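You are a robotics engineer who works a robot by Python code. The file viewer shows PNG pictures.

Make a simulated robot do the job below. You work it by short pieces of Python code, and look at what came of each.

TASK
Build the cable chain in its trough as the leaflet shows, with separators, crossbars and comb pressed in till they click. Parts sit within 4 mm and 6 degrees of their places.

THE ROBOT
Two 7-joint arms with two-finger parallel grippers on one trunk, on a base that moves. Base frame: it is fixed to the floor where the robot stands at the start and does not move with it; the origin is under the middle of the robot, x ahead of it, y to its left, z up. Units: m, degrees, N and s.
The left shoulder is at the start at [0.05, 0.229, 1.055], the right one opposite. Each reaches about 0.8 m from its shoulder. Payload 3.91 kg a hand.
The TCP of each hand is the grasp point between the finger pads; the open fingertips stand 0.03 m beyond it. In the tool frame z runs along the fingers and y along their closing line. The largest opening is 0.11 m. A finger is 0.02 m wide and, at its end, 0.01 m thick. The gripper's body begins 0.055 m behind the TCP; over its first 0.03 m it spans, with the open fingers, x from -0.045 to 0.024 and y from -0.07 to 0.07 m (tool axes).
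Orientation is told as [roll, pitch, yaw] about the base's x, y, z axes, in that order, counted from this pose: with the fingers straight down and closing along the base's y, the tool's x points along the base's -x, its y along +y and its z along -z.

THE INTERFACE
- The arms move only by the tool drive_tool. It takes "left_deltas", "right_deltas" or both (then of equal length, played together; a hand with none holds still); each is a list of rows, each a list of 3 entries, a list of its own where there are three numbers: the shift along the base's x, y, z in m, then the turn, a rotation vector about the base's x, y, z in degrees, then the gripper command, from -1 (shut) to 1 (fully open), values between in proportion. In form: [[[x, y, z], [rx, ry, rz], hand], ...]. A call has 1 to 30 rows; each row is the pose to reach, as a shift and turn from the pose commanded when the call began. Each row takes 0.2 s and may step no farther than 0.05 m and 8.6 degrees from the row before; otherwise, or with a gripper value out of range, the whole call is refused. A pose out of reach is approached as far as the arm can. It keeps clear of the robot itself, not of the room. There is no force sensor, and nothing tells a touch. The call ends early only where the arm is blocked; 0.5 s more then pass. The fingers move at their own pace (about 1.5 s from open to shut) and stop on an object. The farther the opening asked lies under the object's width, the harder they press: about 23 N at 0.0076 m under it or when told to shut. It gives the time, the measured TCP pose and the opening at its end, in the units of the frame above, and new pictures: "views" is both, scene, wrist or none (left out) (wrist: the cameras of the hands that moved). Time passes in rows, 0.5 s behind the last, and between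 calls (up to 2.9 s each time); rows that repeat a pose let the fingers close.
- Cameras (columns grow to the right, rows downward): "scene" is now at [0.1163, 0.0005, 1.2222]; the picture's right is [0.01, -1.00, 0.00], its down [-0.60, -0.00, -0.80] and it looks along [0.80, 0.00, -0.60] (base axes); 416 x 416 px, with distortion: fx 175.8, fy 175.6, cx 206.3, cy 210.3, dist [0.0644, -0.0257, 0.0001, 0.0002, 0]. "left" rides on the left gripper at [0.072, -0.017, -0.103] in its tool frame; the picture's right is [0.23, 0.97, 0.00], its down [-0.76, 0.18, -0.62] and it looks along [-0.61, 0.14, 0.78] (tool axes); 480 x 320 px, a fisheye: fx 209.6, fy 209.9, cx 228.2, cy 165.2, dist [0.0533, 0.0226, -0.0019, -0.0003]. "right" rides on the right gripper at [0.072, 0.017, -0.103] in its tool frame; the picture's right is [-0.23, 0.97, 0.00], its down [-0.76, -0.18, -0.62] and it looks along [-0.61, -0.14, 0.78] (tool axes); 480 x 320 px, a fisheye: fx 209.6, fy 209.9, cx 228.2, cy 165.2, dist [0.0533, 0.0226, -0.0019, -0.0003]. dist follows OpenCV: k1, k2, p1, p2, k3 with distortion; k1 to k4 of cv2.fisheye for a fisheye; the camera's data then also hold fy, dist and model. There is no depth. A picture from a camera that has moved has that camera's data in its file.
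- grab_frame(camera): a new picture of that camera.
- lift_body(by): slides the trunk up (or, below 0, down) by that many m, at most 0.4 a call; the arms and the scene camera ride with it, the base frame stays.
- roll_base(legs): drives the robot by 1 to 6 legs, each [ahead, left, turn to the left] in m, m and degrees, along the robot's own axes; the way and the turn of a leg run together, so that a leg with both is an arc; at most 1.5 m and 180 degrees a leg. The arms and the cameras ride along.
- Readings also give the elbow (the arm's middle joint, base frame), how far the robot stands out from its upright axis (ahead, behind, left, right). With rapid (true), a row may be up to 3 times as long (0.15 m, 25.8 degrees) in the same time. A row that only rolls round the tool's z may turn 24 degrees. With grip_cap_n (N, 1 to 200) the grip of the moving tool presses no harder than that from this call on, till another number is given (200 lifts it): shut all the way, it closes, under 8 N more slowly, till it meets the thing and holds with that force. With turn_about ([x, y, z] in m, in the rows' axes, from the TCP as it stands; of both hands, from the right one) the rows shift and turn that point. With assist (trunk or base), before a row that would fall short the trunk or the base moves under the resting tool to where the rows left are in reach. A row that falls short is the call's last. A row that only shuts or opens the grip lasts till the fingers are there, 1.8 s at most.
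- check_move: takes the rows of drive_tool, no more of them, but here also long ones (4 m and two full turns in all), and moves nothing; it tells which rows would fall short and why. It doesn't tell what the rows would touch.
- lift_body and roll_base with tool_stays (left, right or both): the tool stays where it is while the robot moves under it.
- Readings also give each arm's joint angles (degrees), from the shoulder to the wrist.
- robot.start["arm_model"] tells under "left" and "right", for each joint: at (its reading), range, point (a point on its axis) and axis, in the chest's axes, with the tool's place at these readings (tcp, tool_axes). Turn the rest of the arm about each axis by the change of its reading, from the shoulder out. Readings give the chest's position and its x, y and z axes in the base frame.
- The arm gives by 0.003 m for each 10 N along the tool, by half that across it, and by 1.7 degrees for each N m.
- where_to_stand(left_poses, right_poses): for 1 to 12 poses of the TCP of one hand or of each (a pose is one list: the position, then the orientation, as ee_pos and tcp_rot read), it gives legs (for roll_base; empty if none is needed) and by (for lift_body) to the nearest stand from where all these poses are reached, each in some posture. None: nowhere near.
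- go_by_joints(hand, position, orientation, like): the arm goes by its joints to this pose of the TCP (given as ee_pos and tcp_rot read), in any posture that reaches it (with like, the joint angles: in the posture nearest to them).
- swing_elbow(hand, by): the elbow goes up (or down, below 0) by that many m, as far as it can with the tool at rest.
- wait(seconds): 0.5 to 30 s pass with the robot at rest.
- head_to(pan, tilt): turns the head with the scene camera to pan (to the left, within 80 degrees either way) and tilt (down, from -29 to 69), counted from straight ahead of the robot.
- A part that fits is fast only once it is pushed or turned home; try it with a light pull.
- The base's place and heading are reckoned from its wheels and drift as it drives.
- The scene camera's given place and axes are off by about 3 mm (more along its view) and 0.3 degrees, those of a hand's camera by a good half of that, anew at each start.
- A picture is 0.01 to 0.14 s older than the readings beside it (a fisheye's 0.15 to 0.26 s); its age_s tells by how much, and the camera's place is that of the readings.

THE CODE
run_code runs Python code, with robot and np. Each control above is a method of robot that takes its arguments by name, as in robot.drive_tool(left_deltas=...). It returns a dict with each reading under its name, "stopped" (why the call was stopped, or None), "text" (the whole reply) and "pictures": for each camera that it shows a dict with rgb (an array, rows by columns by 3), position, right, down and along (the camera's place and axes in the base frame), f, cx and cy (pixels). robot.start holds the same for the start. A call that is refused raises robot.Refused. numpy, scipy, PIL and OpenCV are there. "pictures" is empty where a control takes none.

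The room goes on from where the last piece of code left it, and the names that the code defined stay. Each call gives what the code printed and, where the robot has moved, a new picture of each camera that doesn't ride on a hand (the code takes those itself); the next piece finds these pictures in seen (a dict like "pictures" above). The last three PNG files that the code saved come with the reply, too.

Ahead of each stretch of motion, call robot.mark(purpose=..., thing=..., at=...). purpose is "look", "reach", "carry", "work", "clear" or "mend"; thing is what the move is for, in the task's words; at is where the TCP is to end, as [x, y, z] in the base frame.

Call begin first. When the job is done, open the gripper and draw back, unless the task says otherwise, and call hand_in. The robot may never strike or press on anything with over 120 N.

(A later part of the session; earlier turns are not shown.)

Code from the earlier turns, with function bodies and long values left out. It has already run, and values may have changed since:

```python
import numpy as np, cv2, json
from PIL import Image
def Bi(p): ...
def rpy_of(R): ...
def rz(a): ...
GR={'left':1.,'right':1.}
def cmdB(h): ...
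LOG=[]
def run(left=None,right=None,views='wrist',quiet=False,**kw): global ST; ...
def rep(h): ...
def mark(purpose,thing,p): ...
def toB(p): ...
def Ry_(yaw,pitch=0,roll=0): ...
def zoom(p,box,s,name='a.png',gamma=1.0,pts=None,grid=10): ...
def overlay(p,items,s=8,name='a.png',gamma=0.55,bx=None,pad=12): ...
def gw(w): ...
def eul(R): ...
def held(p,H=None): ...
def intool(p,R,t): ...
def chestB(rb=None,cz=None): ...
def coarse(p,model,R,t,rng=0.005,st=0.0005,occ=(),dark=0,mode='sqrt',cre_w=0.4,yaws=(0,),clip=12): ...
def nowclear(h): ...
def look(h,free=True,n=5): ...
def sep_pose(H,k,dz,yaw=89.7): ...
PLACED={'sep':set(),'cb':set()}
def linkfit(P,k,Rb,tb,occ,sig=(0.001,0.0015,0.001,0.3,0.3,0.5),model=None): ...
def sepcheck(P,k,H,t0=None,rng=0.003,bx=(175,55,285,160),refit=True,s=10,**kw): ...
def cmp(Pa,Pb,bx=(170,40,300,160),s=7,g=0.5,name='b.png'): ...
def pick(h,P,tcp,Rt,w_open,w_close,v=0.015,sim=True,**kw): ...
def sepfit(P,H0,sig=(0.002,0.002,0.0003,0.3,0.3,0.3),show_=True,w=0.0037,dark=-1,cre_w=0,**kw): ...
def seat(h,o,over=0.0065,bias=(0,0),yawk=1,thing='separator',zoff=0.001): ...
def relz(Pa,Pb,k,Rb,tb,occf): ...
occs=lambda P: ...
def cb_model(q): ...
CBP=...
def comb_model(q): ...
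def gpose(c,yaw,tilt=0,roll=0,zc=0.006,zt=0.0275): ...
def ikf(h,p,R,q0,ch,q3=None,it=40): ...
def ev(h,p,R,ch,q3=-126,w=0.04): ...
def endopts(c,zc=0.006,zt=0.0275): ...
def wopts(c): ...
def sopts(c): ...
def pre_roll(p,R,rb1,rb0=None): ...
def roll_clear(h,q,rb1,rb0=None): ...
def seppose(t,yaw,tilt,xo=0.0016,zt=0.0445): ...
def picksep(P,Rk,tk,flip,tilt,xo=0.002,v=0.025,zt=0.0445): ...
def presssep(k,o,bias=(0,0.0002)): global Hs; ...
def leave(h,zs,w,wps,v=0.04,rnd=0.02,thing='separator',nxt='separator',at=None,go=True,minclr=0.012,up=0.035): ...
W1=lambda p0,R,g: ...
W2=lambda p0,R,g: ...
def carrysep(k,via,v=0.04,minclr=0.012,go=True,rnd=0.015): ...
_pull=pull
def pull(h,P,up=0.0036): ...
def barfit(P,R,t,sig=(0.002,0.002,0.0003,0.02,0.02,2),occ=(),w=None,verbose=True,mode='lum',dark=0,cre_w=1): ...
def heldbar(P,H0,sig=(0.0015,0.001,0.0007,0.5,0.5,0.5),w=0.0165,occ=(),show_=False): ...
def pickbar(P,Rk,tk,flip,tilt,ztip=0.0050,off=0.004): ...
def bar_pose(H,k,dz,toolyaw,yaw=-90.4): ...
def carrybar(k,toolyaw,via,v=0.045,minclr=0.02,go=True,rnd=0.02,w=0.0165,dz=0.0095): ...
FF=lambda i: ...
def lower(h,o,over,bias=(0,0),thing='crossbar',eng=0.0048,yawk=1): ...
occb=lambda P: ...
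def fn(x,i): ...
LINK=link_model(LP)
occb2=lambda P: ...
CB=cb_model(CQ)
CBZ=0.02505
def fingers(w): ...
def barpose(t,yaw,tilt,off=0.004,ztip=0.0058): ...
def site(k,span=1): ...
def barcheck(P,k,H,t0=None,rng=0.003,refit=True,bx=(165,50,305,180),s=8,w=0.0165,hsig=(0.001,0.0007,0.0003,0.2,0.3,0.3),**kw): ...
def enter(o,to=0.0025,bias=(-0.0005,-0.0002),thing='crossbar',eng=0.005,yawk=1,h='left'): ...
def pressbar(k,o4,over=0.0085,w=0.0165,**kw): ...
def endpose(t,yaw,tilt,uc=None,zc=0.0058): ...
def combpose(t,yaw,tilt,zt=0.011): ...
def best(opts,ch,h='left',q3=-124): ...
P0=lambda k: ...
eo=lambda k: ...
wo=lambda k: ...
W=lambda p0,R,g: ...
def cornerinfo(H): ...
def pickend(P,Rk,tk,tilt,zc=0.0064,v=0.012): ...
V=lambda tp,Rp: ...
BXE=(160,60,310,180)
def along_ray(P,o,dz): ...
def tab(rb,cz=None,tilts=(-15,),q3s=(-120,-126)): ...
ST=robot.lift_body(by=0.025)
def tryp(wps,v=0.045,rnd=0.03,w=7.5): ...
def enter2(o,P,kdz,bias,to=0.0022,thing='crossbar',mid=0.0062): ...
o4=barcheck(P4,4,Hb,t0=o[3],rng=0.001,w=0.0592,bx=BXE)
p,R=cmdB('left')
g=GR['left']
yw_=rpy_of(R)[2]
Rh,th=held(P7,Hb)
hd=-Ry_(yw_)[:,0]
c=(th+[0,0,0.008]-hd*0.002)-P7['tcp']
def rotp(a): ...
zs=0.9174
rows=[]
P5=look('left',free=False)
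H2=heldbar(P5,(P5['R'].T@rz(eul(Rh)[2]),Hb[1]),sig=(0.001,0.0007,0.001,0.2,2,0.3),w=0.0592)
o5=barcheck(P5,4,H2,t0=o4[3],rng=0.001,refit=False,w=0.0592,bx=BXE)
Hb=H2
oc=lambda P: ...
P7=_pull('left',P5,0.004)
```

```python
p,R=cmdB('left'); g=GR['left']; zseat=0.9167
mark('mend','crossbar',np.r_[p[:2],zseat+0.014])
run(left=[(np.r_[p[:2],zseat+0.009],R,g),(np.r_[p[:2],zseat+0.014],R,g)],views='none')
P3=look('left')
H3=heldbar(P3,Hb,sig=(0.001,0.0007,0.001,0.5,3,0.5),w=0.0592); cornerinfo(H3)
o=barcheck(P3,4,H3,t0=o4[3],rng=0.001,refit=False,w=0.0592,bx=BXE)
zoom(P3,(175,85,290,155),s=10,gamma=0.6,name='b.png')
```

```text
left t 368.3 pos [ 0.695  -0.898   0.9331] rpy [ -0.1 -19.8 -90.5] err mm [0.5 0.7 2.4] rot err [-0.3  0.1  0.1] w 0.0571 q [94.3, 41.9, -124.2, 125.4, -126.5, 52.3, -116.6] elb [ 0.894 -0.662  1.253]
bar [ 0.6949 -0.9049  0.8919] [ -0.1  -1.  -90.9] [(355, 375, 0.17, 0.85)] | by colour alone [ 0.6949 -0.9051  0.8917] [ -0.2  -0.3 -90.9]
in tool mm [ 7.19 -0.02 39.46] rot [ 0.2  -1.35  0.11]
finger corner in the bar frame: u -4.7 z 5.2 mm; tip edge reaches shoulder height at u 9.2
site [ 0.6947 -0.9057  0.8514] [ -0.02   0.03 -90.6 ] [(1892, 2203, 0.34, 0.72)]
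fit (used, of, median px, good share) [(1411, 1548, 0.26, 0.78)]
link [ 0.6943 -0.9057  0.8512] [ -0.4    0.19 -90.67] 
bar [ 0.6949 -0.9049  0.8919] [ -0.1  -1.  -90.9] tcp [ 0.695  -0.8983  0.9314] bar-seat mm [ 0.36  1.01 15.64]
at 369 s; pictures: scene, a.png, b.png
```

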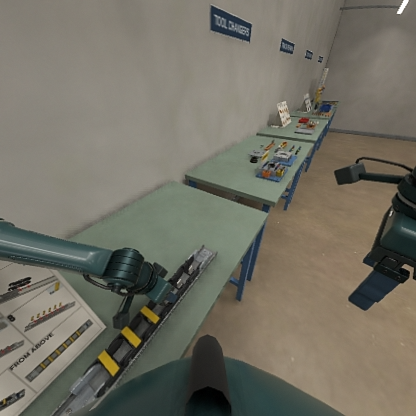

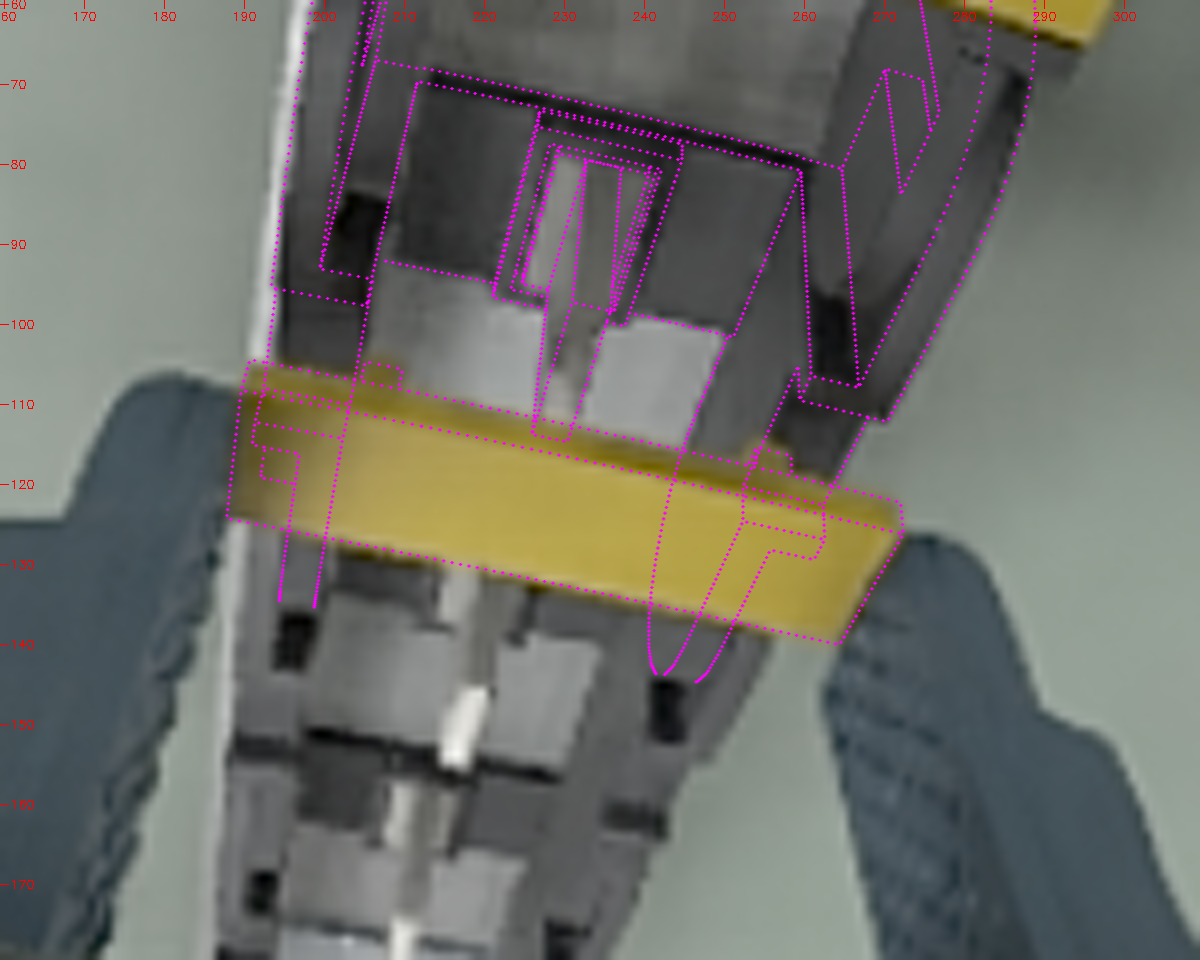

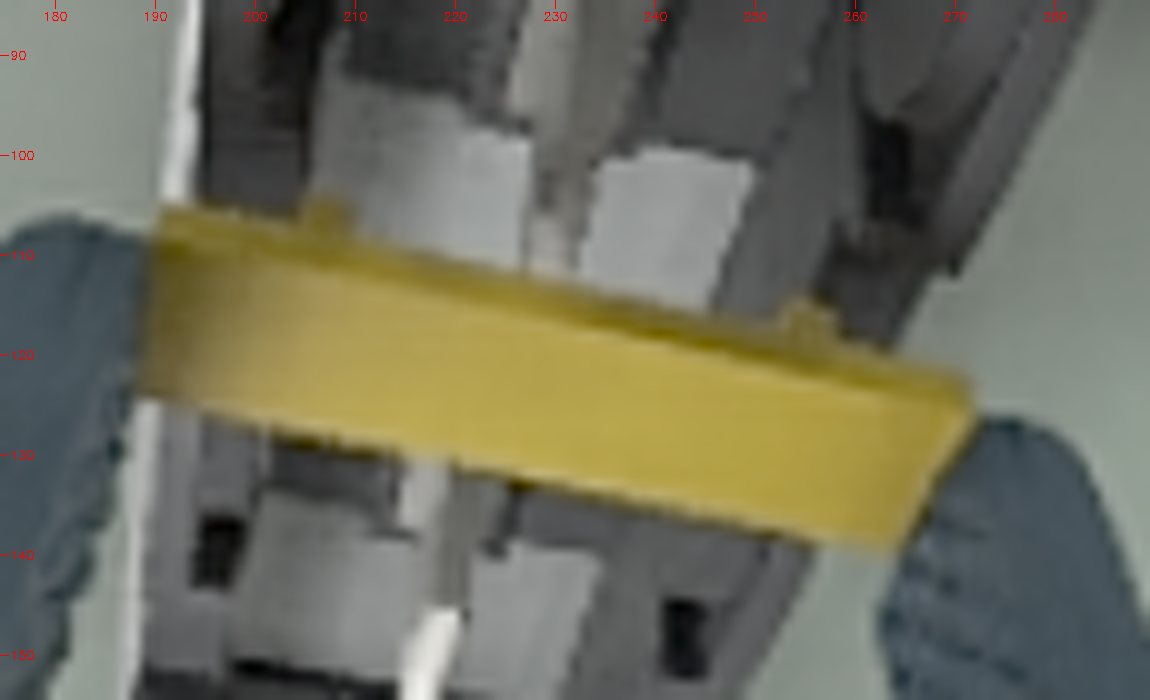

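```python
Hb=H3
cornerinfo((Ry_(0,-19.8).T,np.array([7.35,0.1,40.55])/1000)); cornerinfo((Ry_(0,-20.1).T,np.array([7.52,0.1,40.12])/1000))
P4=enter2(o,P3,P3['tcp'][2]-zseat+0.0003,(0,-0.0007),to=0.0022)
o4=barcheck(P4,4,Hb,t0=o[3],rng=0.001,w=0.0592,bx=BXE)
```

```text
finger corner in the bar frame: u -5.1 z 6.2 mm; tip edge reaches shoulder height at u 5.3
finger corner in the bar frame: u -4.8 z 5.8 mm; tip edge reaches shoulder height at u 6.5
left over [ 0.33 -1.94] dz 5.3
left t 370.2 pos [ 0.6956 -0.9005  0.9209] rpy [  0.  -20.  -90.1] err mm [1.1 1.1 1.9] rot err [-0.5  0.   0.3] w 0.0571 q [92.6, 41.1, -124.1, 123.8, -128.1, 51.9, -115.6] elb [ 0.895 -0.667  1.247]
goal [ 0.6946 -0.9001  0.9314] is [ 0.6965 -0.9015  0.9217] dz 5.3 force about 9 N
bar [ 0.6966 -0.9083  0.882 ] [ -0.1  -1.4 -90.6] [(366, 375, 0.17, 0.89)] | by colour alone [ 0.6966 -0.9084  0.882 ] [ -0.1  -1.3 -90.5]
in tool mm [ 7.12  0.06 39.6 ] rot [ 0.06 -0.16  0.07]
site [ 0.6957 -0.9052  0.8522] [ -0.01   0.08 -90.16] [(1773, 2308, 0.37, 0.61)]
fit (used, of, median px, good share) [(1358, 1541, 0.25, 0.76)]
link [ 0.6957 -0.9051  0.8518] [ -0.41   0.13 -90.86] 
bar [ 0.6966 -0.9083  0.882 ] [ -0.1  -1.4 -90.6] tcp [ 0.6965 -0.9015  0.9217] bar-seat mm [ 0.7  -2.98  5.21]
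at 371 s; pictures: scene, a.png
```

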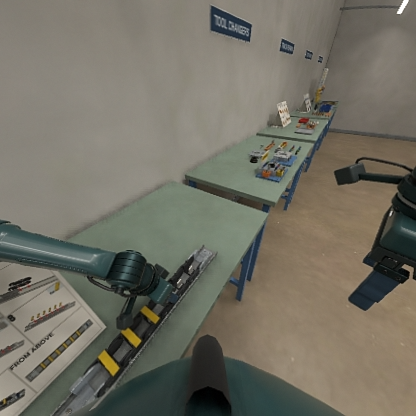

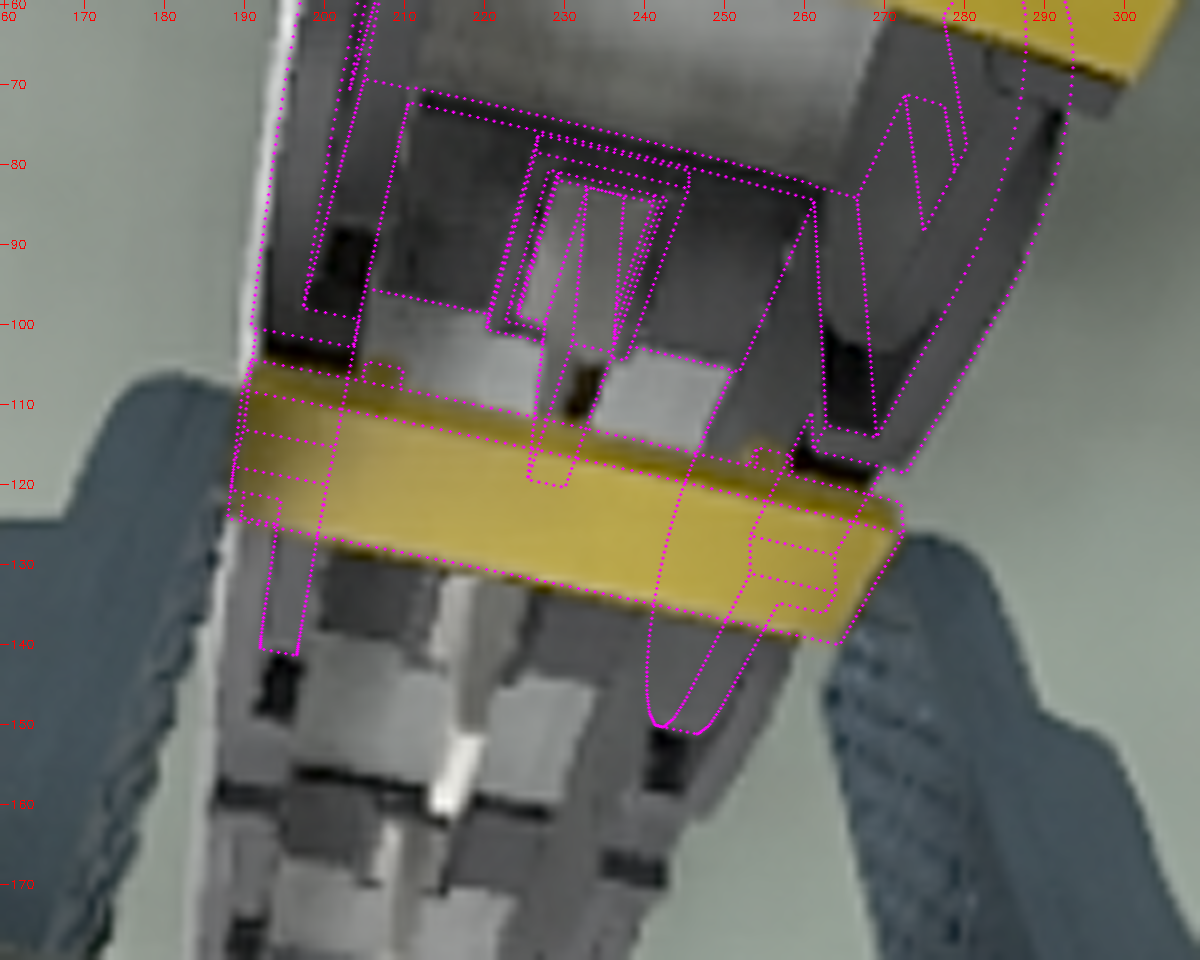

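```python
p,R=cmdB('left'); g=GR['left']; print(p)
mark('mend','crossbar',[0.6955,-0.899,0.919])
run(left=[(np.array([0.6945,-0.9004,0.9204]),R,g),(np.array([0.6947,-0.8993,0.9202]),R,g),(np.array([0.6948,-0.8986,0.9196]),R,g)],views='none')
P4=look('left',free=False); print(P4['tcp'],cmdB('left')[0])
o4=barcheck(P4,4,Hb,t0=o[3],rng=0.001,w=0.0592,bx=BXE)
```

```text
[ 0.6946 -0.9016  0.919 ]
left t 371.6 pos [ 0.6958 -0.8987  0.9209] rpy [  0.1 -19.9 -90.1] err mm [ 1.  -0.1  1.3] rot err [-0.4 -0.1  0.3] w 0.0571 q [92.4, 41.3, -124.2, 124.2, -128.4, 52.0, -115.4] elb [ 0.894 -0.665  1.242]
[ 0.6958 -0.8989  0.9205] [ 0.6948 -0.8986  0.9196]
bar [ 0.696  -0.9058  0.8808] [ -0.1  -1.2 -90.5] [(362, 374, 0.18, 0.92)] | by colour alone [ 0.6958 -0.9058  0.8808] [ -0.2  -1.1 -90.4]
in tool mm [ 7.03  0.18 39.68] rot [ 0.03 -0.12  0.05]
site [ 0.6955 -0.9052  0.8521] [ -0.01   0.08 -90.12] [(1829, 2423, 0.35, 0.6)]
fit (used, of, median px, good share) [(1357, 1518, 0.25, 0.76)]
link [ 0.6954 -0.9052  0.8514] [ -0.32   0.2  -90.85] 
bar [ 0.696  -0.9058  0.8808] [ -0.1  -1.2 -90.5] tcp [ 0.6958 -0.8989  0.9205] bar-seat mm [ 0.41 -0.33  4.34]
at 372 s; pictures: scene, a.png
```

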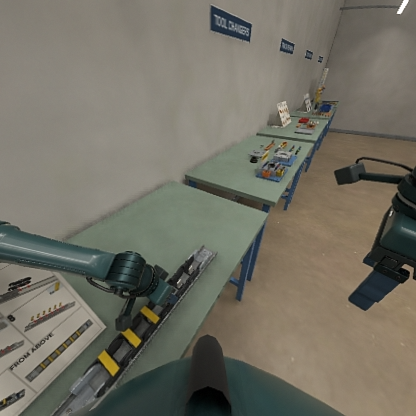

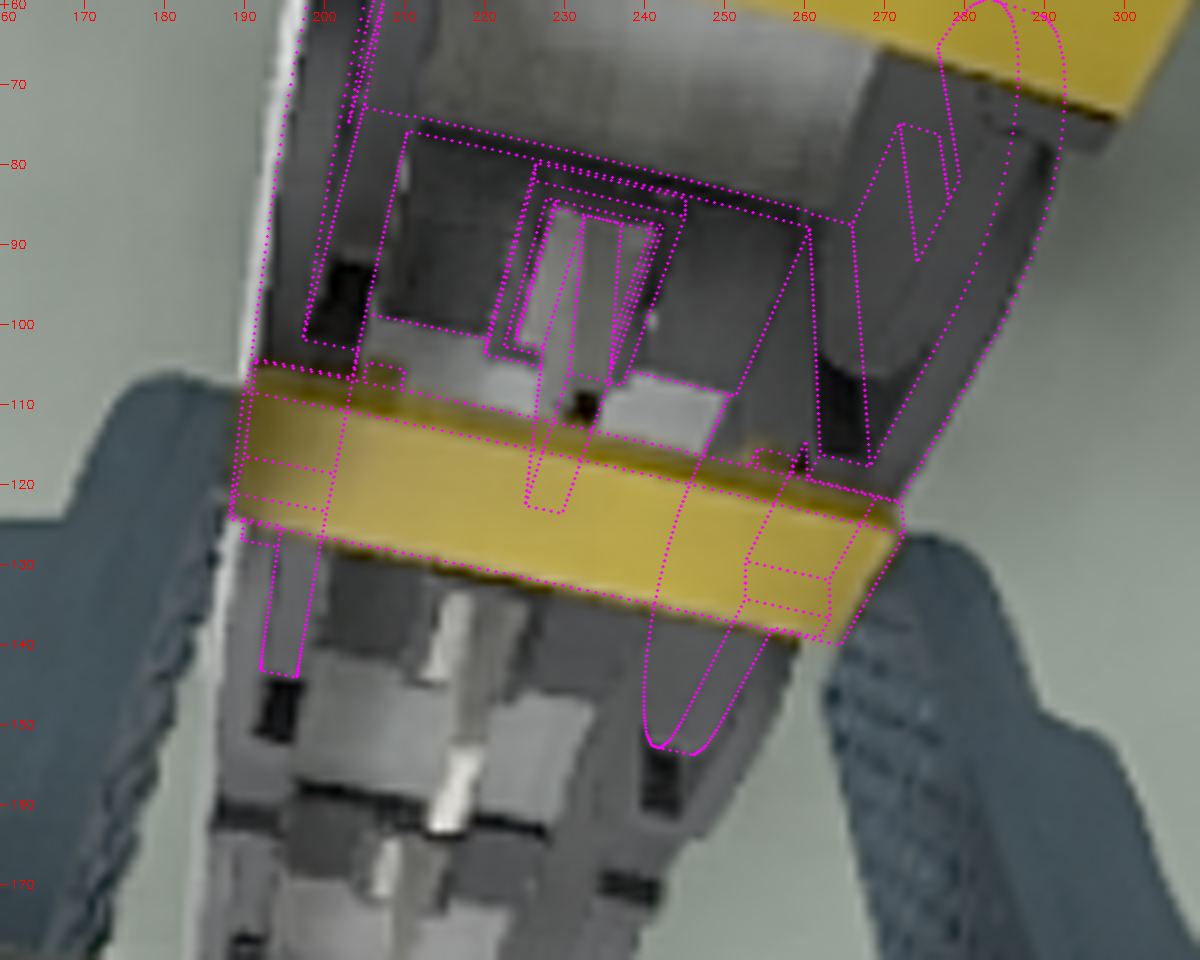

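```python
run(left=[(np.array([0.6944,-0.8988,0.9176]),R,g)],views='none'); P4=look('left',free=False); print(P4['tcp'])
if P4['tcp'][2]<0.9195:
    o4=barcheck(P4,4,Hb,t0=o[3],rng=0.001,w=0.0592,bx=BXE)
    run(left=[(np.array([0.6944,-0.8988,0.9180]),R,gw(0.065))],views='none')
    P=look('left',free=False); print(P['tcp'])
    Rk,tk=barfit(P,rz(eul(o4[0])[2]),o4[1],sig=(0.001,0.001,0.001,0.3,0.5,0.5),occ=[(LINK,o4[2],o4[3])])
    Rb,tb=linkfit(P,4,o4[2],o4[3],[(fingers(0.065),P['R'],P['tcp']),(CB,Rk,tk)],sig=(0.001,0.0015,0.001,0.2,0.2,0.5),model=site(4,0))
    print('bar-seat',((tk+Rk@[0,0,0.005]-tb-Rb@[0,0,CBZ+0.005])*1000).round(2),'in tool',(intool(P,Rk,tk)[1]*1000).round(2))
    zoom(P,(160,40,310,180),s=8,gamma=0.6,name='b.png')
```

```text
left t 372.5 pos [ 0.695  -0.8976  0.92  ] rpy [  0.1 -19.9 -90.1] err mm [0.6 1.2 2.4] rot err [-0.4 -0.1  0.3] w 0.0571 q [92.3, 41.3, -124.3, 124.1, -128.6, 52.0, -115.4] elb [ 0.894 -0.664  1.244]
[ 0.695  -0.8984  0.9195]
at 373 s; pictures: scene
```

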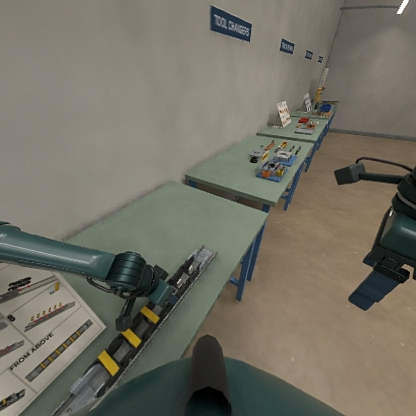

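```python
o4=barcheck(P4,4,Hb,t0=o[3],rng=0.001,w=0.0592,bx=BXE)
for r in LOG[-14:]:
    print(r['time'],Bi(r['left_ee_pos']).round(4),r['left_gripper_width'])
```

```text
bar [ 0.695  -0.9052  0.8799] [ -0.1  -1.2 -90.5] [(355, 375, 0.18, 0.86)] | by colour alone [ 0.6951 -0.9053  0.8798] [ -0.1  -1.1 -90.4]
in tool mm [ 7.1   0.05 39.57] rot [ 0.03 -0.12  0.06]
site [ 0.6951 -0.9048  0.8515] [ -0.02   0.02 -90.58] [(2028, 2435, 0.36, 0.66)]
fit (used, of, median px, good share) [(1405, 1550, 0.28, 0.74)]
link [ 0.6946 -0.9047  0.8514] [ -0.18   0.2  -90.86] 
bar [ 0.695  -0.9052  0.8799] [ -0.1  -1.2 -90.5] tcp [ 0.695  -0.8984  0.9195] bar-seat mm [ 0.33 -0.28  3.46]
351.7 [ 1.1031 -0.8134  0.9163] 0.0678
355.5 [ 1.1041 -0.8138  0.8892] 0.0568
359.2 [ 0.6956 -0.902   0.9266] 0.0568
360.3 [ 0.6938 -0.9003  0.925 ] 0.0568
361.1 [ 0.6953 -0.9009  0.9193] 0.0568
362.6 [ 0.6953 -0.9017  0.9184] 0.0571
364.0 [ 0.6953 -0.9001  0.922 ] 0.0571
365.7 [ 0.6952 -0.8981  0.9169] 0.0571
367.1 [ 0.6938 -0.8971  0.92  ] 0.0571
368.3 [ 0.695  -0.898   0.9331] 0.0571
369.5 [ 0.6943 -0.8981  0.9217] 0.0571
370.2 [ 0.6956 -0.9005  0.9209] 0.0571
371.6 [ 0.6958 -0.8987  0.9209] 0.0571
372.5 [ 0.695  -0.8976  0.92  ] 0.0571
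at 373 s; pictures: a.png
```

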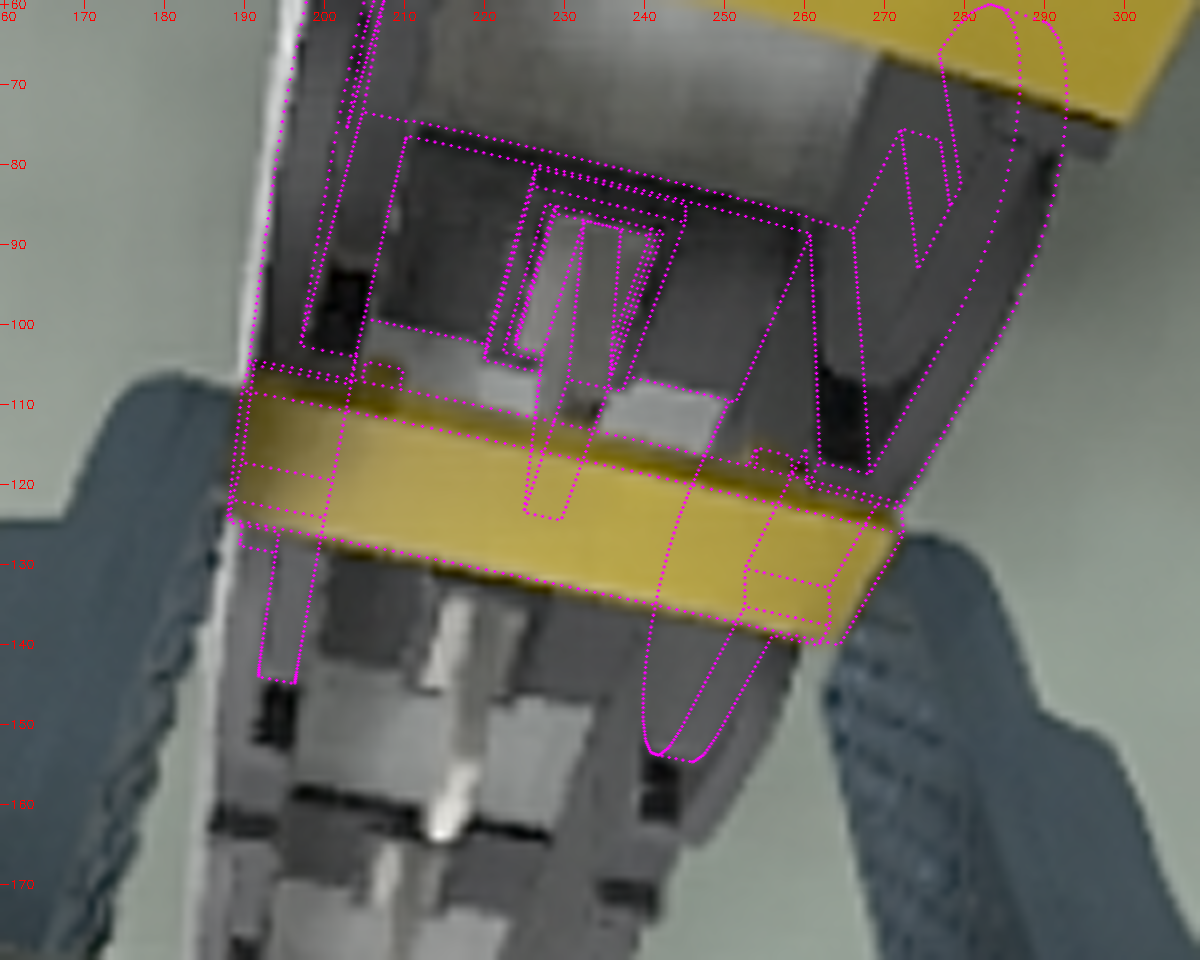

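```python
run(left=[(np.array([0.6946,-0.8988,0.9190]),R,g),(np.array([0.6946,-0.8988,0.9190]),R,gw(0.065))],views='none')
P=look('left',free=False); print(P['tcp'])
Rk,tk=barfit(P,rz(eul(o4[0])[2]),o4[1],sig=(0.001,0.001,0.001,0.3,0.5,0.5),occ=[(LINK,o4[2],o4[3])])
Rb,tb=linkfit(P,4,o4[2],o4[3],[(fingers(0.065),P['R'],P['tcp']),(CB,Rk,tk)],sig=(0.001,0.0015,0.001,0.2,0.2,0.5),model=site(4,0))
print('bar-seat',((tk+Rk@[0,0,0.005]-tb-Rb@[0,0,CBZ+0.005])*1000).round(2),'in tool',(intool(P,Rk,tk)[1]*1000).round(2))
zoom(P,(160,40,310,180),s=8,gamma=0.6,name='b.png')
```

```text
left t 373.7 pos [ 0.6956 -0.8978  0.9202] rpy [  0.1 -19.9 -90.1] err mm [1.  1.  1.2] rot err [-0.4 -0.1  0.3] w 0.0651 q [92.4, 41.3, -124.2, 124.2, -128.4, 52.1, -115.4] elb [ 0.896 -0.659  1.246]
[ 0.6957 -0.8987  0.9207]
bar [ 0.6958 -0.9059  0.8784] [ -0.3  -0.3 -90.4] [(342, 361, 0.14, 0.92)] | by colour alone [ 0.6955 -0.9063  0.8781] [ -0.4  -0.1 -90.5]
fit (used, of, median px, good share) [(1396, 1533, 0.25, 0.79)]
bar-seat [ 0.36 -0.87  1.71] in tool [ 7.62  0.08 42.23]
at 374 s; pictures: scene, b.png
```

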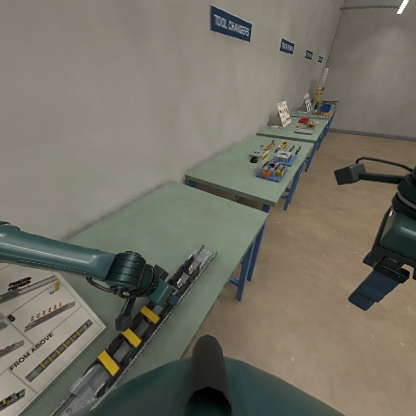

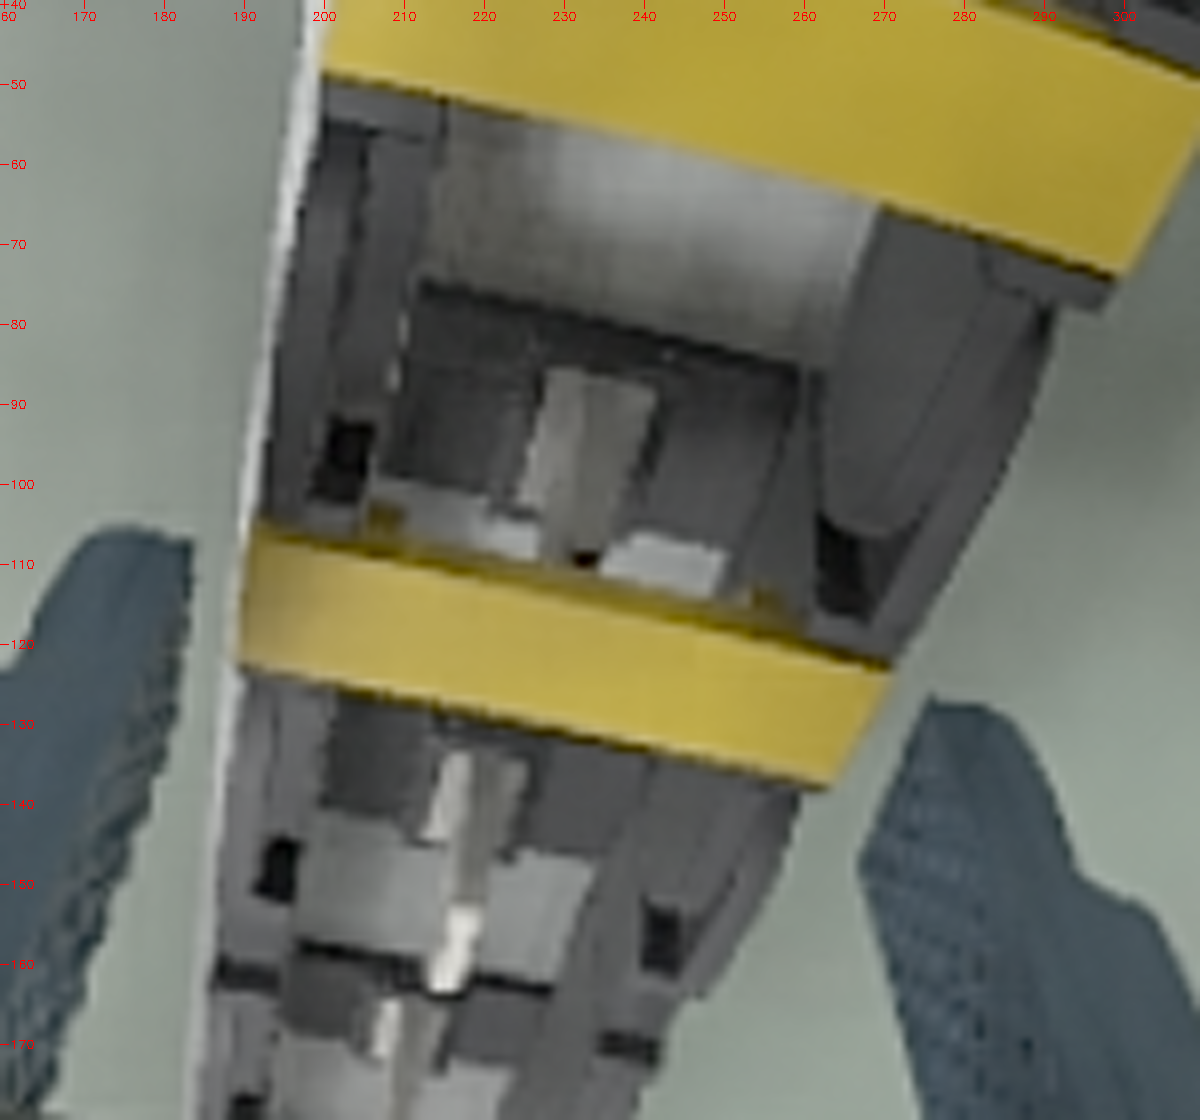

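```python
p,R=cmdB('left'); Hn=intool(P,Rk,tk); dv=P['R']@(Hn[1]-np.array([0.0073,0.0001,0.0408])); print(dv*1000)
mark('mend','crossbar',P['tcp']+dv)
run(left=[(p+dv,R,gw(0.065)),(p+dv,R,gw(0.04))],views='none'); g=GR['left']
P2=look('left',free=False); print(P2['tcp'],P2['w'])
Hb=heldbar(P2,intool(P2,Rk,tk),sig=(0.001,0.0007,0.001,0.3,0.7,0.3),w=0.0592); cornerinfo(Hb)
o4=barcheck(P2,4,Hb,t0=tb,rng=0.001,w=0.0592,bx=BXE,refit=False)
```

```text
[-0.02   -0.1845 -1.4559]
left t 374.9 pos [ 0.6938 -0.8987  0.9204] rpy [  0.1 -20.  -90.1] err mm [-0.8  0.3  2.9] rot err [-0.5 -0.1  0.3] w 0.057 q [92.2, 41.3, -124.3, 124.1, -128.6, 52.0, -115.4] elb [ 0.895 -0.665  1.243]
[ 0.6949 -0.8999  0.9205] 0.057
bar [ 0.6952 -0.9069  0.8794] [ -0.1  -0.5 -90.5] [(351, 378, 0.15, 0.85)] | by colour alone [ 0.6949 -0.907   0.8794] [ -0.3  -0.3 -90.5]
in tool mm [ 7.37  0.19 41.12] rot [-0.19 -0.14  0.1 ]
finger corner in the bar frame: u -5.2 z 6.8 mm; tip edge reaches shoulder height at u 3.8
site [ 0.695  -0.9062  0.8525] [ -0.01   0.01 -90.61] [(2075, 2470, 0.37, 0.65)]
fit (used, of, median px, good share) [(1420, 1558, 0.27, 0.77)]
link [ 0.6944 -0.906   0.8525] [ -0.4    0.14 -90.9 ] 
bar [ 0.6952 -0.9069  0.8794] [ -0.1  -0.5 -90.5] tcp [ 0.6949 -0.8999  0.9205] bar-seat mm [ 0.53 -0.74  1.85]
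at 375 s; pictures: scene, a.png
```

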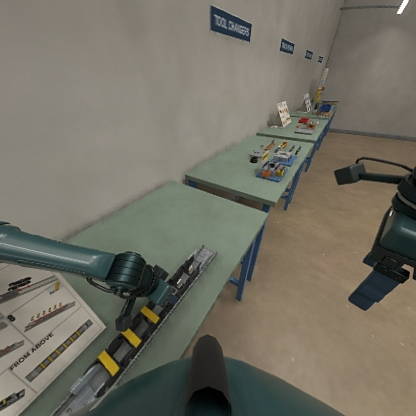

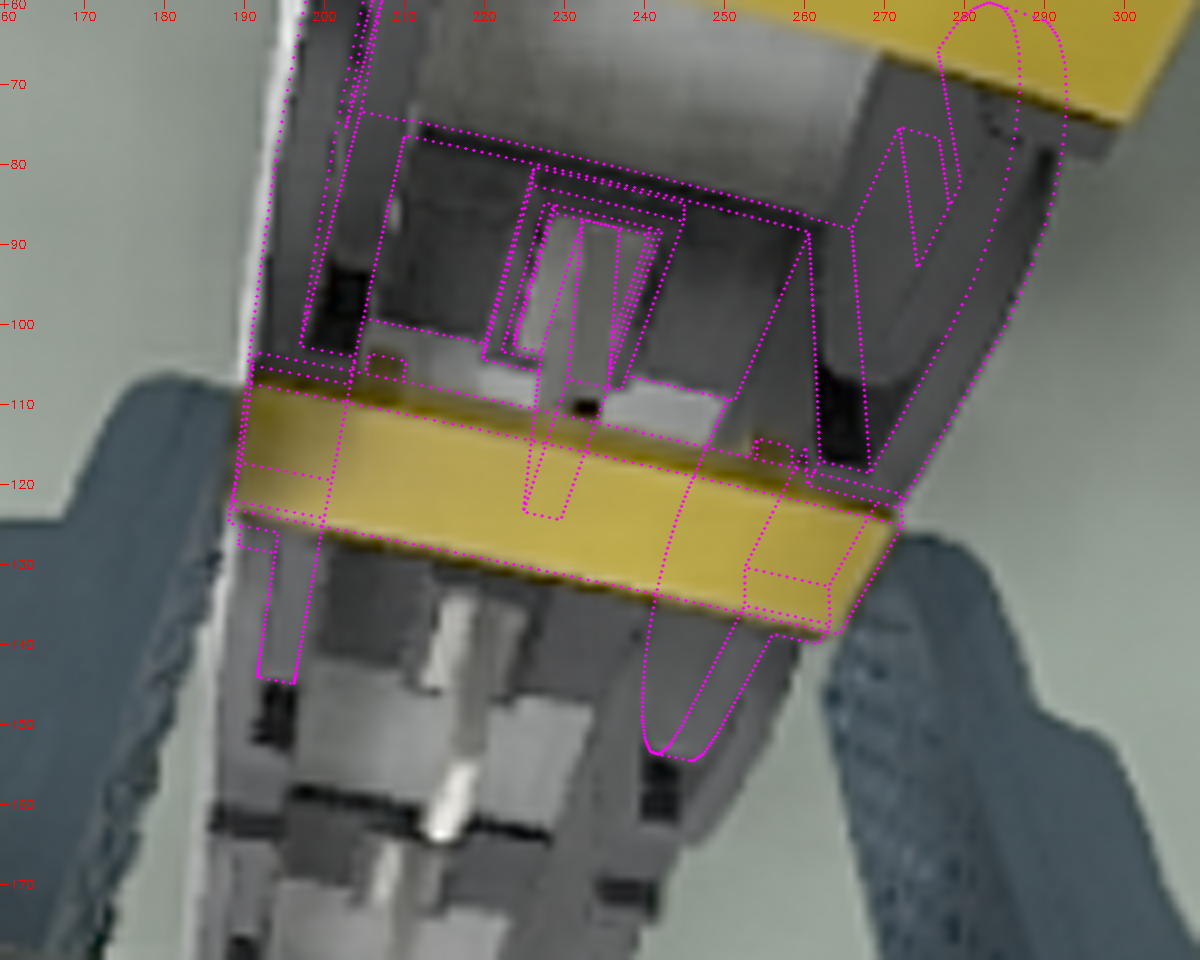

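```python
mark('work','crossbar',[0.695,-0.899,0.918])
P5,o5,P7=pressbar(4,o4,over=0.0075,w=0.0592,bx=BXE)
if P7 is not None: rep('left')
```

```text
left t 377.1 pos [ 0.6958 -0.8976  0.9172] rpy [  0.3 -20.4 -90.2] err mm [1.2 1.4 8.5] rot err [-0.9 -0.3  0.3] w 0.0569 q [91.5, 41.3, -124.2, 124.0, -130.0, 52.1, -114.8] elb [ 0.896 -0.664  1.24 ]
force 28
bar [ 0.6964 -0.9058  0.877 ] [ -0.1  -1.  -90.4] [(354, 376, 0.18, 0.89)] | by colour alone [ 0.6961 -0.9062  0.8766] [ -0.2  -1.  -90.4]
in tool mm [ 7.02  0.19 40.34] rot [ 0.18 -0.02 -0.13]
site [ 0.6955 -0.9046  0.8525] [  0.     0.06 -90.2 ] [(1778, 2510, 0.34, 0.56)]
fit (used, of, median px, good share) [(1374, 1566, 0.27, 0.75)]
link [ 0.6956 -0.9046  0.8514] [ -0.28   0.13 -90.74] 
bar [ 0.6964 -0.9058  0.877 ] [ -0.1  -1.  -90.4] tcp [ 0.696  -0.8983  0.9172] bar-seat mm [ 0.62 -1.    0.54]
left t 378.0 pos [ 0.6953 -0.8994  0.9211] rpy [  0.  -19.7 -90.1] err mm [ 0.7 -0.4 -0.1] rot err [-0.2  0.   0.3] w 0.0569 q [92.3, 41.3, -124.0, 124.2, -128.3, 52.2, -115.6] elb [ 0.895 -0.664  1.243]
tool rose 3.1 | moved against the tool (mm): [(4, array([-0.1, -0.1, -0. ])), (3, array([ 0.1,  0. , -0.6])), (5, array([ 0.1,  0.8, -1.2]))]
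left t 378.5 pos [ 0.6954 -0.8994  0.9212] rpy [  0.  -19.7 -90.1] err mm [ 0.8 -0.4 -0. ] rot err [-0.2  0.   0.3] w 0.0569 q [92.3, 41.4, -124.0, 124.2, -128.3, 52.2, -115.6] elb [ 0.895 -0.664  1.243]
at 379 s; pictures: scene, a.png, b.png
```

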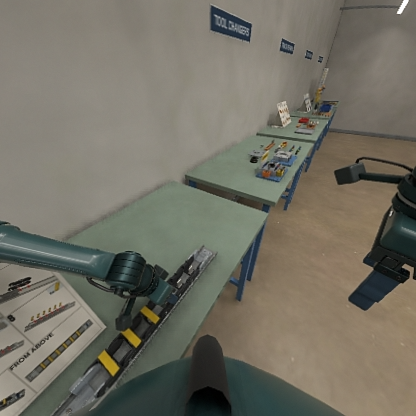

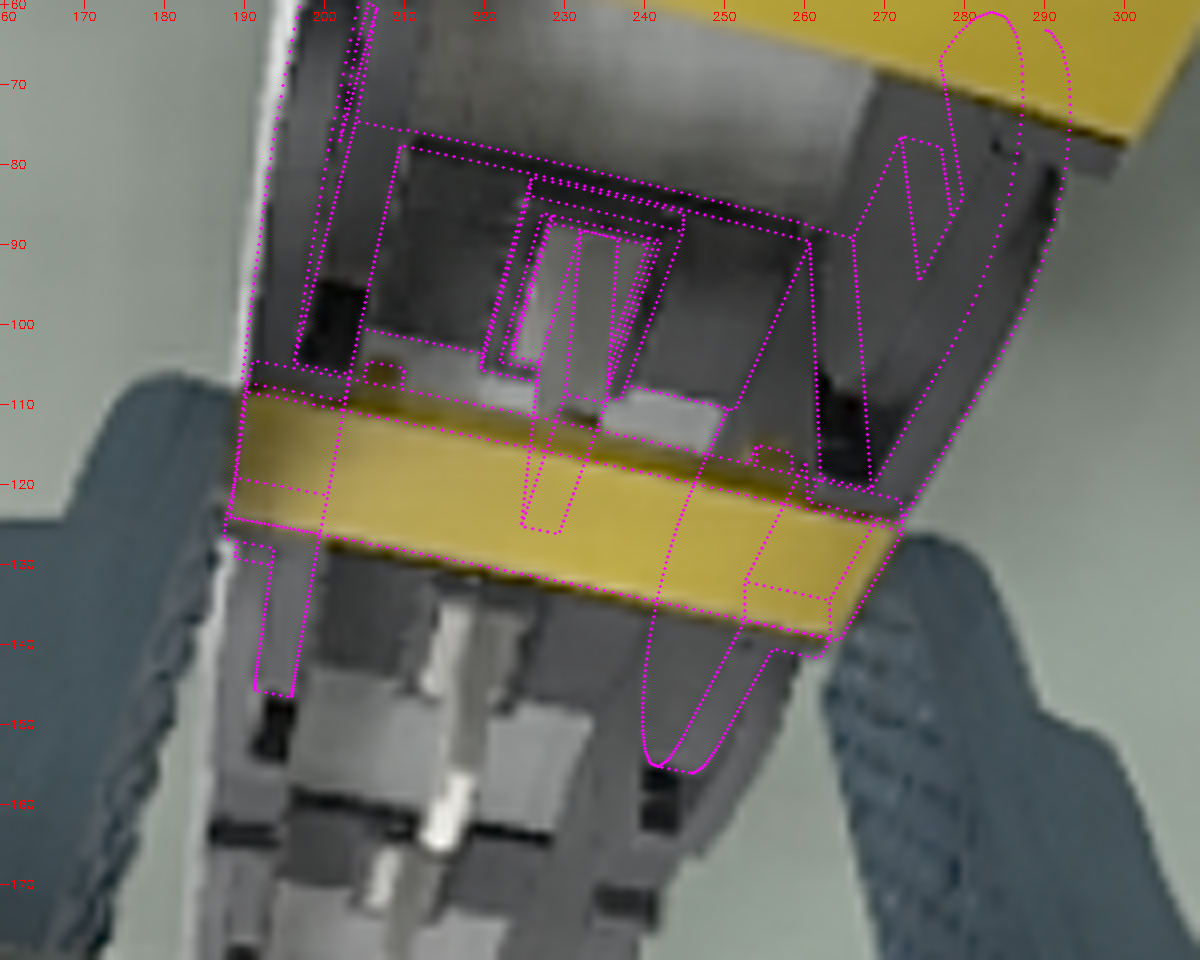

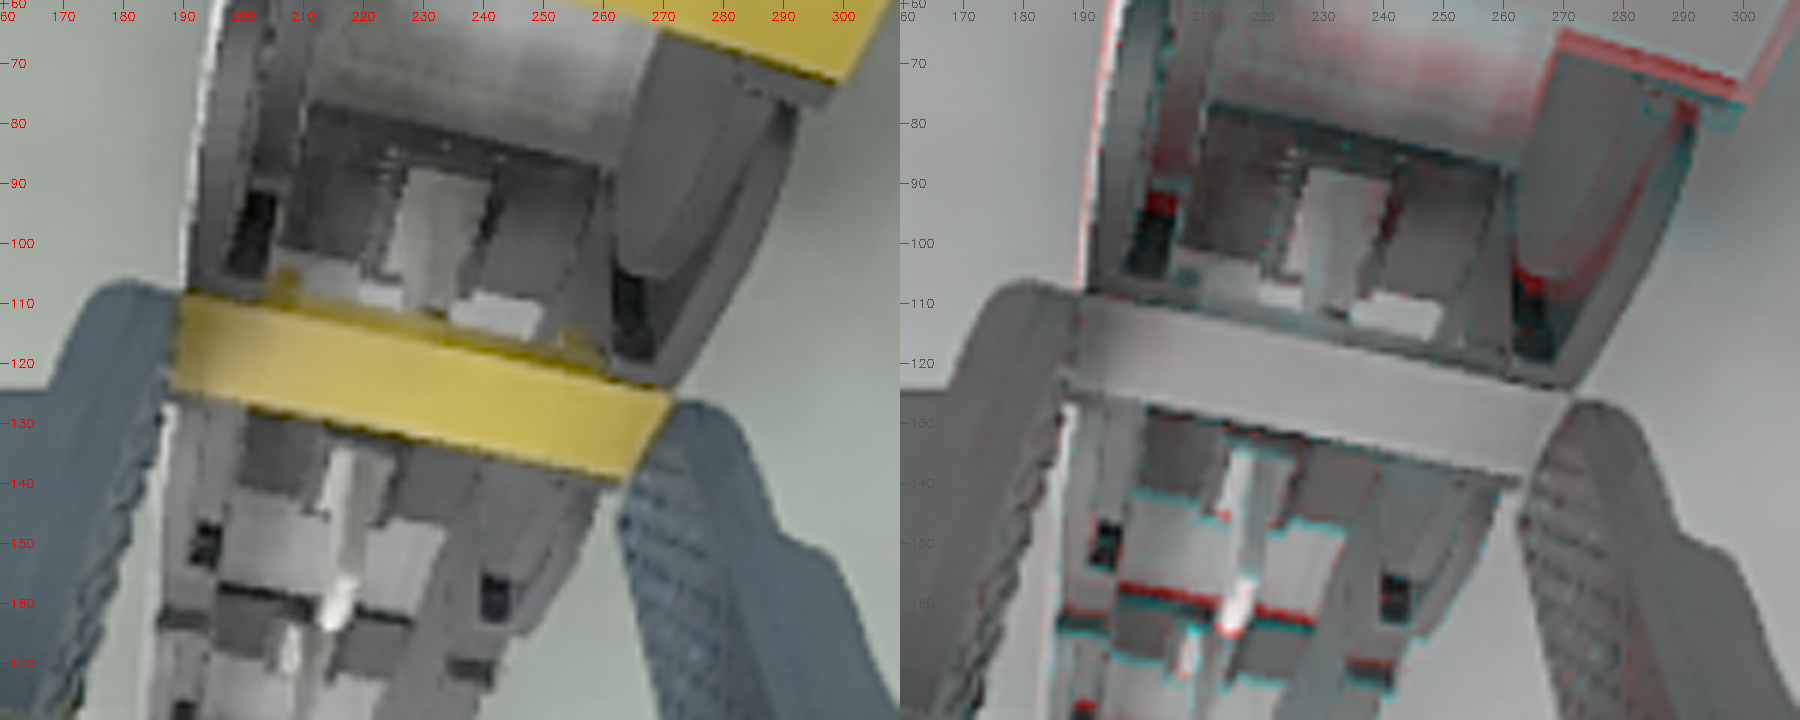

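```python
PLACED['cb'].add(4)
ch=chestB()
for nm in 'ac':
    x,y,yw=CBP[nm]
    for tl in(-17,-20):
        pg,Rg=endpose([x,y,0.847],yw,tl,zc=0.0068); print(nm,tl,[ev('left',pg,Rg,ch,q3,0.068) for q3 in(-116,-124)])
        cornerinfo((Rg.T@rz(yw),(np.array([x,y,0.847])-pg)@Rg)); print(((np.array([x,y,0.847])-pg)@Rg*1000).round(2))
x,y,yw=CBP['a']; pg,Rg=endpose([x,y,0.847],yw,-20,zc=0.0068); ph=pg+[0,0,0.028]
wp=lambda p0,R,g:[([0.76,-0.915,0.975],Ry_(-84,-20),g),([0.92,-0.93,0.99],Ry_(-55,-20),g),([1.10,-0.86,1.0],Ry_(-22,-20),g),(ph+[0,-0.01,0.04],Rg,g),(ph,Rg,g)]
leave('left',0.9178,0.068,wp,v=0.045,rnd=0.025,thing='crossbar',nxt='crossbar',at=pg,go=False,up=0.025)
```

```text
a -17 [(0.02, 'fore', [81, 67, -116, 57, -85, 45, -139], 0.045), (0.025, 'fore', [85, 66, -124, 57, -81, 43, -140], 0.045)]
finger corner in the bar frame: u -5.2 z 6.8 mm; tip edge reaches shoulder height at u 5.1
[ 7.04 -0.2  41.01]
a -20 [(0.018, 'fore', [81, 68, -116, 60, -91, 43, -134], 0.05), (0.022, 'fore', [86, 67, -124, 60, -87, 41, -134], 0.05)]
finger corner in the bar frame: u -4.3 z 6.8 mm; tip edge reaches shoulder height at u 4.4
[ 8.33 -0.2  40.84]
c -17 [(0.019, 'fore', [73, 84, -116, 51, -69, 41, -158], 0.028), (0.021, 'fore', [80, 84, -124, 51, -67, 40, -158], 0.028)]
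finger corner in the bar frame: u -5.2 z 6.8 mm; tip edge reaches shoulder height at u 5.1
[ 7.04 -0.2  41.01]
c -20 [(0.016, 'fore', [74, 86, -116, 55, -74, 37, -153], 0.033), (0.018, 'fore', [81, 86, -124, 55, -73, 37, -153], 0.033)]
finger corner in the bar frame: u -4.3 z 6.8 mm; tip edge reaches shoulder height at u 4.4
[ 8.33 -0.2  40.84]
sim: rows 17 max ik err 0.0 | leaflet clr 0.036 fore row 16 | wall 0.05 body | end q [  91.   70. -124.   64.  -90.   45. -134.] elbow [ 0.906 -0.51   1.237]
[69, 84, 92, 91, 78, 66, 55, 45, 41, 38, 48, 52, 56, 60, 55, 42, 35] q2 [42, 45, 49, 51, 53, 53, 54, 56, 57, 58, 57, 59, 63, 67, 70, 70, 70]
every row is in reach
at 379 s; pictures: scene
```

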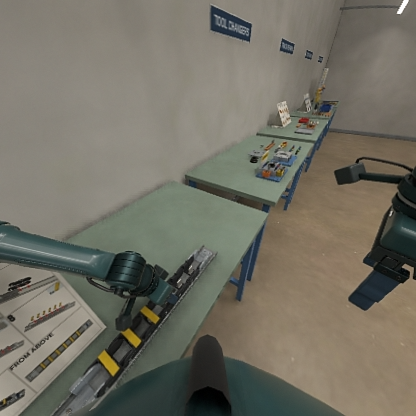

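```python
def pickend(P,Rk,tk,tilt,zc=0.0068,uc=0.0055,v=0.012):
    tk=np.r_[tk[:2],0.847]; pg,Rg=endpose(tk,eul(Rk)[2],tilt,uc=uc,zc=zc); mark('reach','crossbar',pg)
    pick('left',P,pg,Rg,0.068,0.04,v=v); nowclear('left')
    P2=look('left',free=False); H0=(Rg.T@Rk,(tk-pg)@Rg); print('planned',(H0[1]*1000).round(1),'tcp z',pg[2].round(4),'is',P2['tcp'][2].round(4))
    H=heldbar(P2,H0,w=0.0592,sig=(0.0015,0.0015,0.001,0.7,0.7,0.5)); overlay(P2,[(CB,*held(P2,H))],s=8,bx=(165,80,305,170),gamma=0.7); cornerinfo(H); return P2,(H0[0],H[1])
if leave('left',0.9178,0.068,wp,v=0.045,rnd=0.025,thing='crossbar',nxt='crossbar',at=pg,up=0.025):
    P=look('left')
    Rk,tk=coarse(P,CB,rz(yw),np.array([x,y,0.847]),rng=0.009,mode='yel',dark=1,cre_w=0,yaws=(-3,0,3)); print(tk,eul(Rk),coarse.score)
    Rk,tk=barfit(P,Rk,tk)
    overlay(P,[(CB,Rk,tk)],s=6,bx=(140,30,330,180),gamma=0.7)
    q=ST['left_joint angles']; pg,Rg=endpose(np.r_[tk[:2],0.847],eul(Rk)[2],-20,zc=0.0068); print('at the grip',ev('left',pg,Rg,chestB(),q[2]+4,0.068))
    Image.fromarray(P['rgb'].astype(np.uint8)).resize((960,640)).save('b.png')
```

```text
sim: rows 17 max ik err 0.0 | leaflet clr 0.036 fore row 16 | wall 0.05 body | end q [  91.   70. -124.   64.  -90.   45. -134.] elbow [ 0.906 -0.51   1.237]
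[69, 84, 92, 91, 78, 66, 55, 45, 41, 38, 48, 52, 56, 60, 55, 42, 35] q2 [42, 45, 49, 51, 53, 53, 54, 56, 57, 58, 57, 59, 63, 67, 70, 70, 70]
every row is in reach
left t 383.0 pos [ 1.1668 -0.6995  0.9176] rpy [  0.  -20.6 -10.3] err mm [1.2 1.  1.4] rot err [-0.1 -0.6  0.3] w 0.068 q [90.6, 70.7, -122.3, 64.8, -91.9, 46.3, -133.2] elb [ 0.906 -0.506  1.232]
clear now 0.032 fore wall 0.05 body
[ 1.1696 -0.6993  0.847 ] [  0.    0.  -10.6] 11.99547728904076
bar [ 1.1698 -0.6994  0.8468] [ -0.    0.  -10.6] [(372, 394, 0.14, 0.92)] | by colour alone [ 1.17   -0.6995  0.8467] [ -0.    0.  -10.8]
at the grip (0.017, 'fore', [83, 69, -118, 62, -91, 43, -134], 0.052)
at 384 s; pictures: scene, a.png, b.png
```

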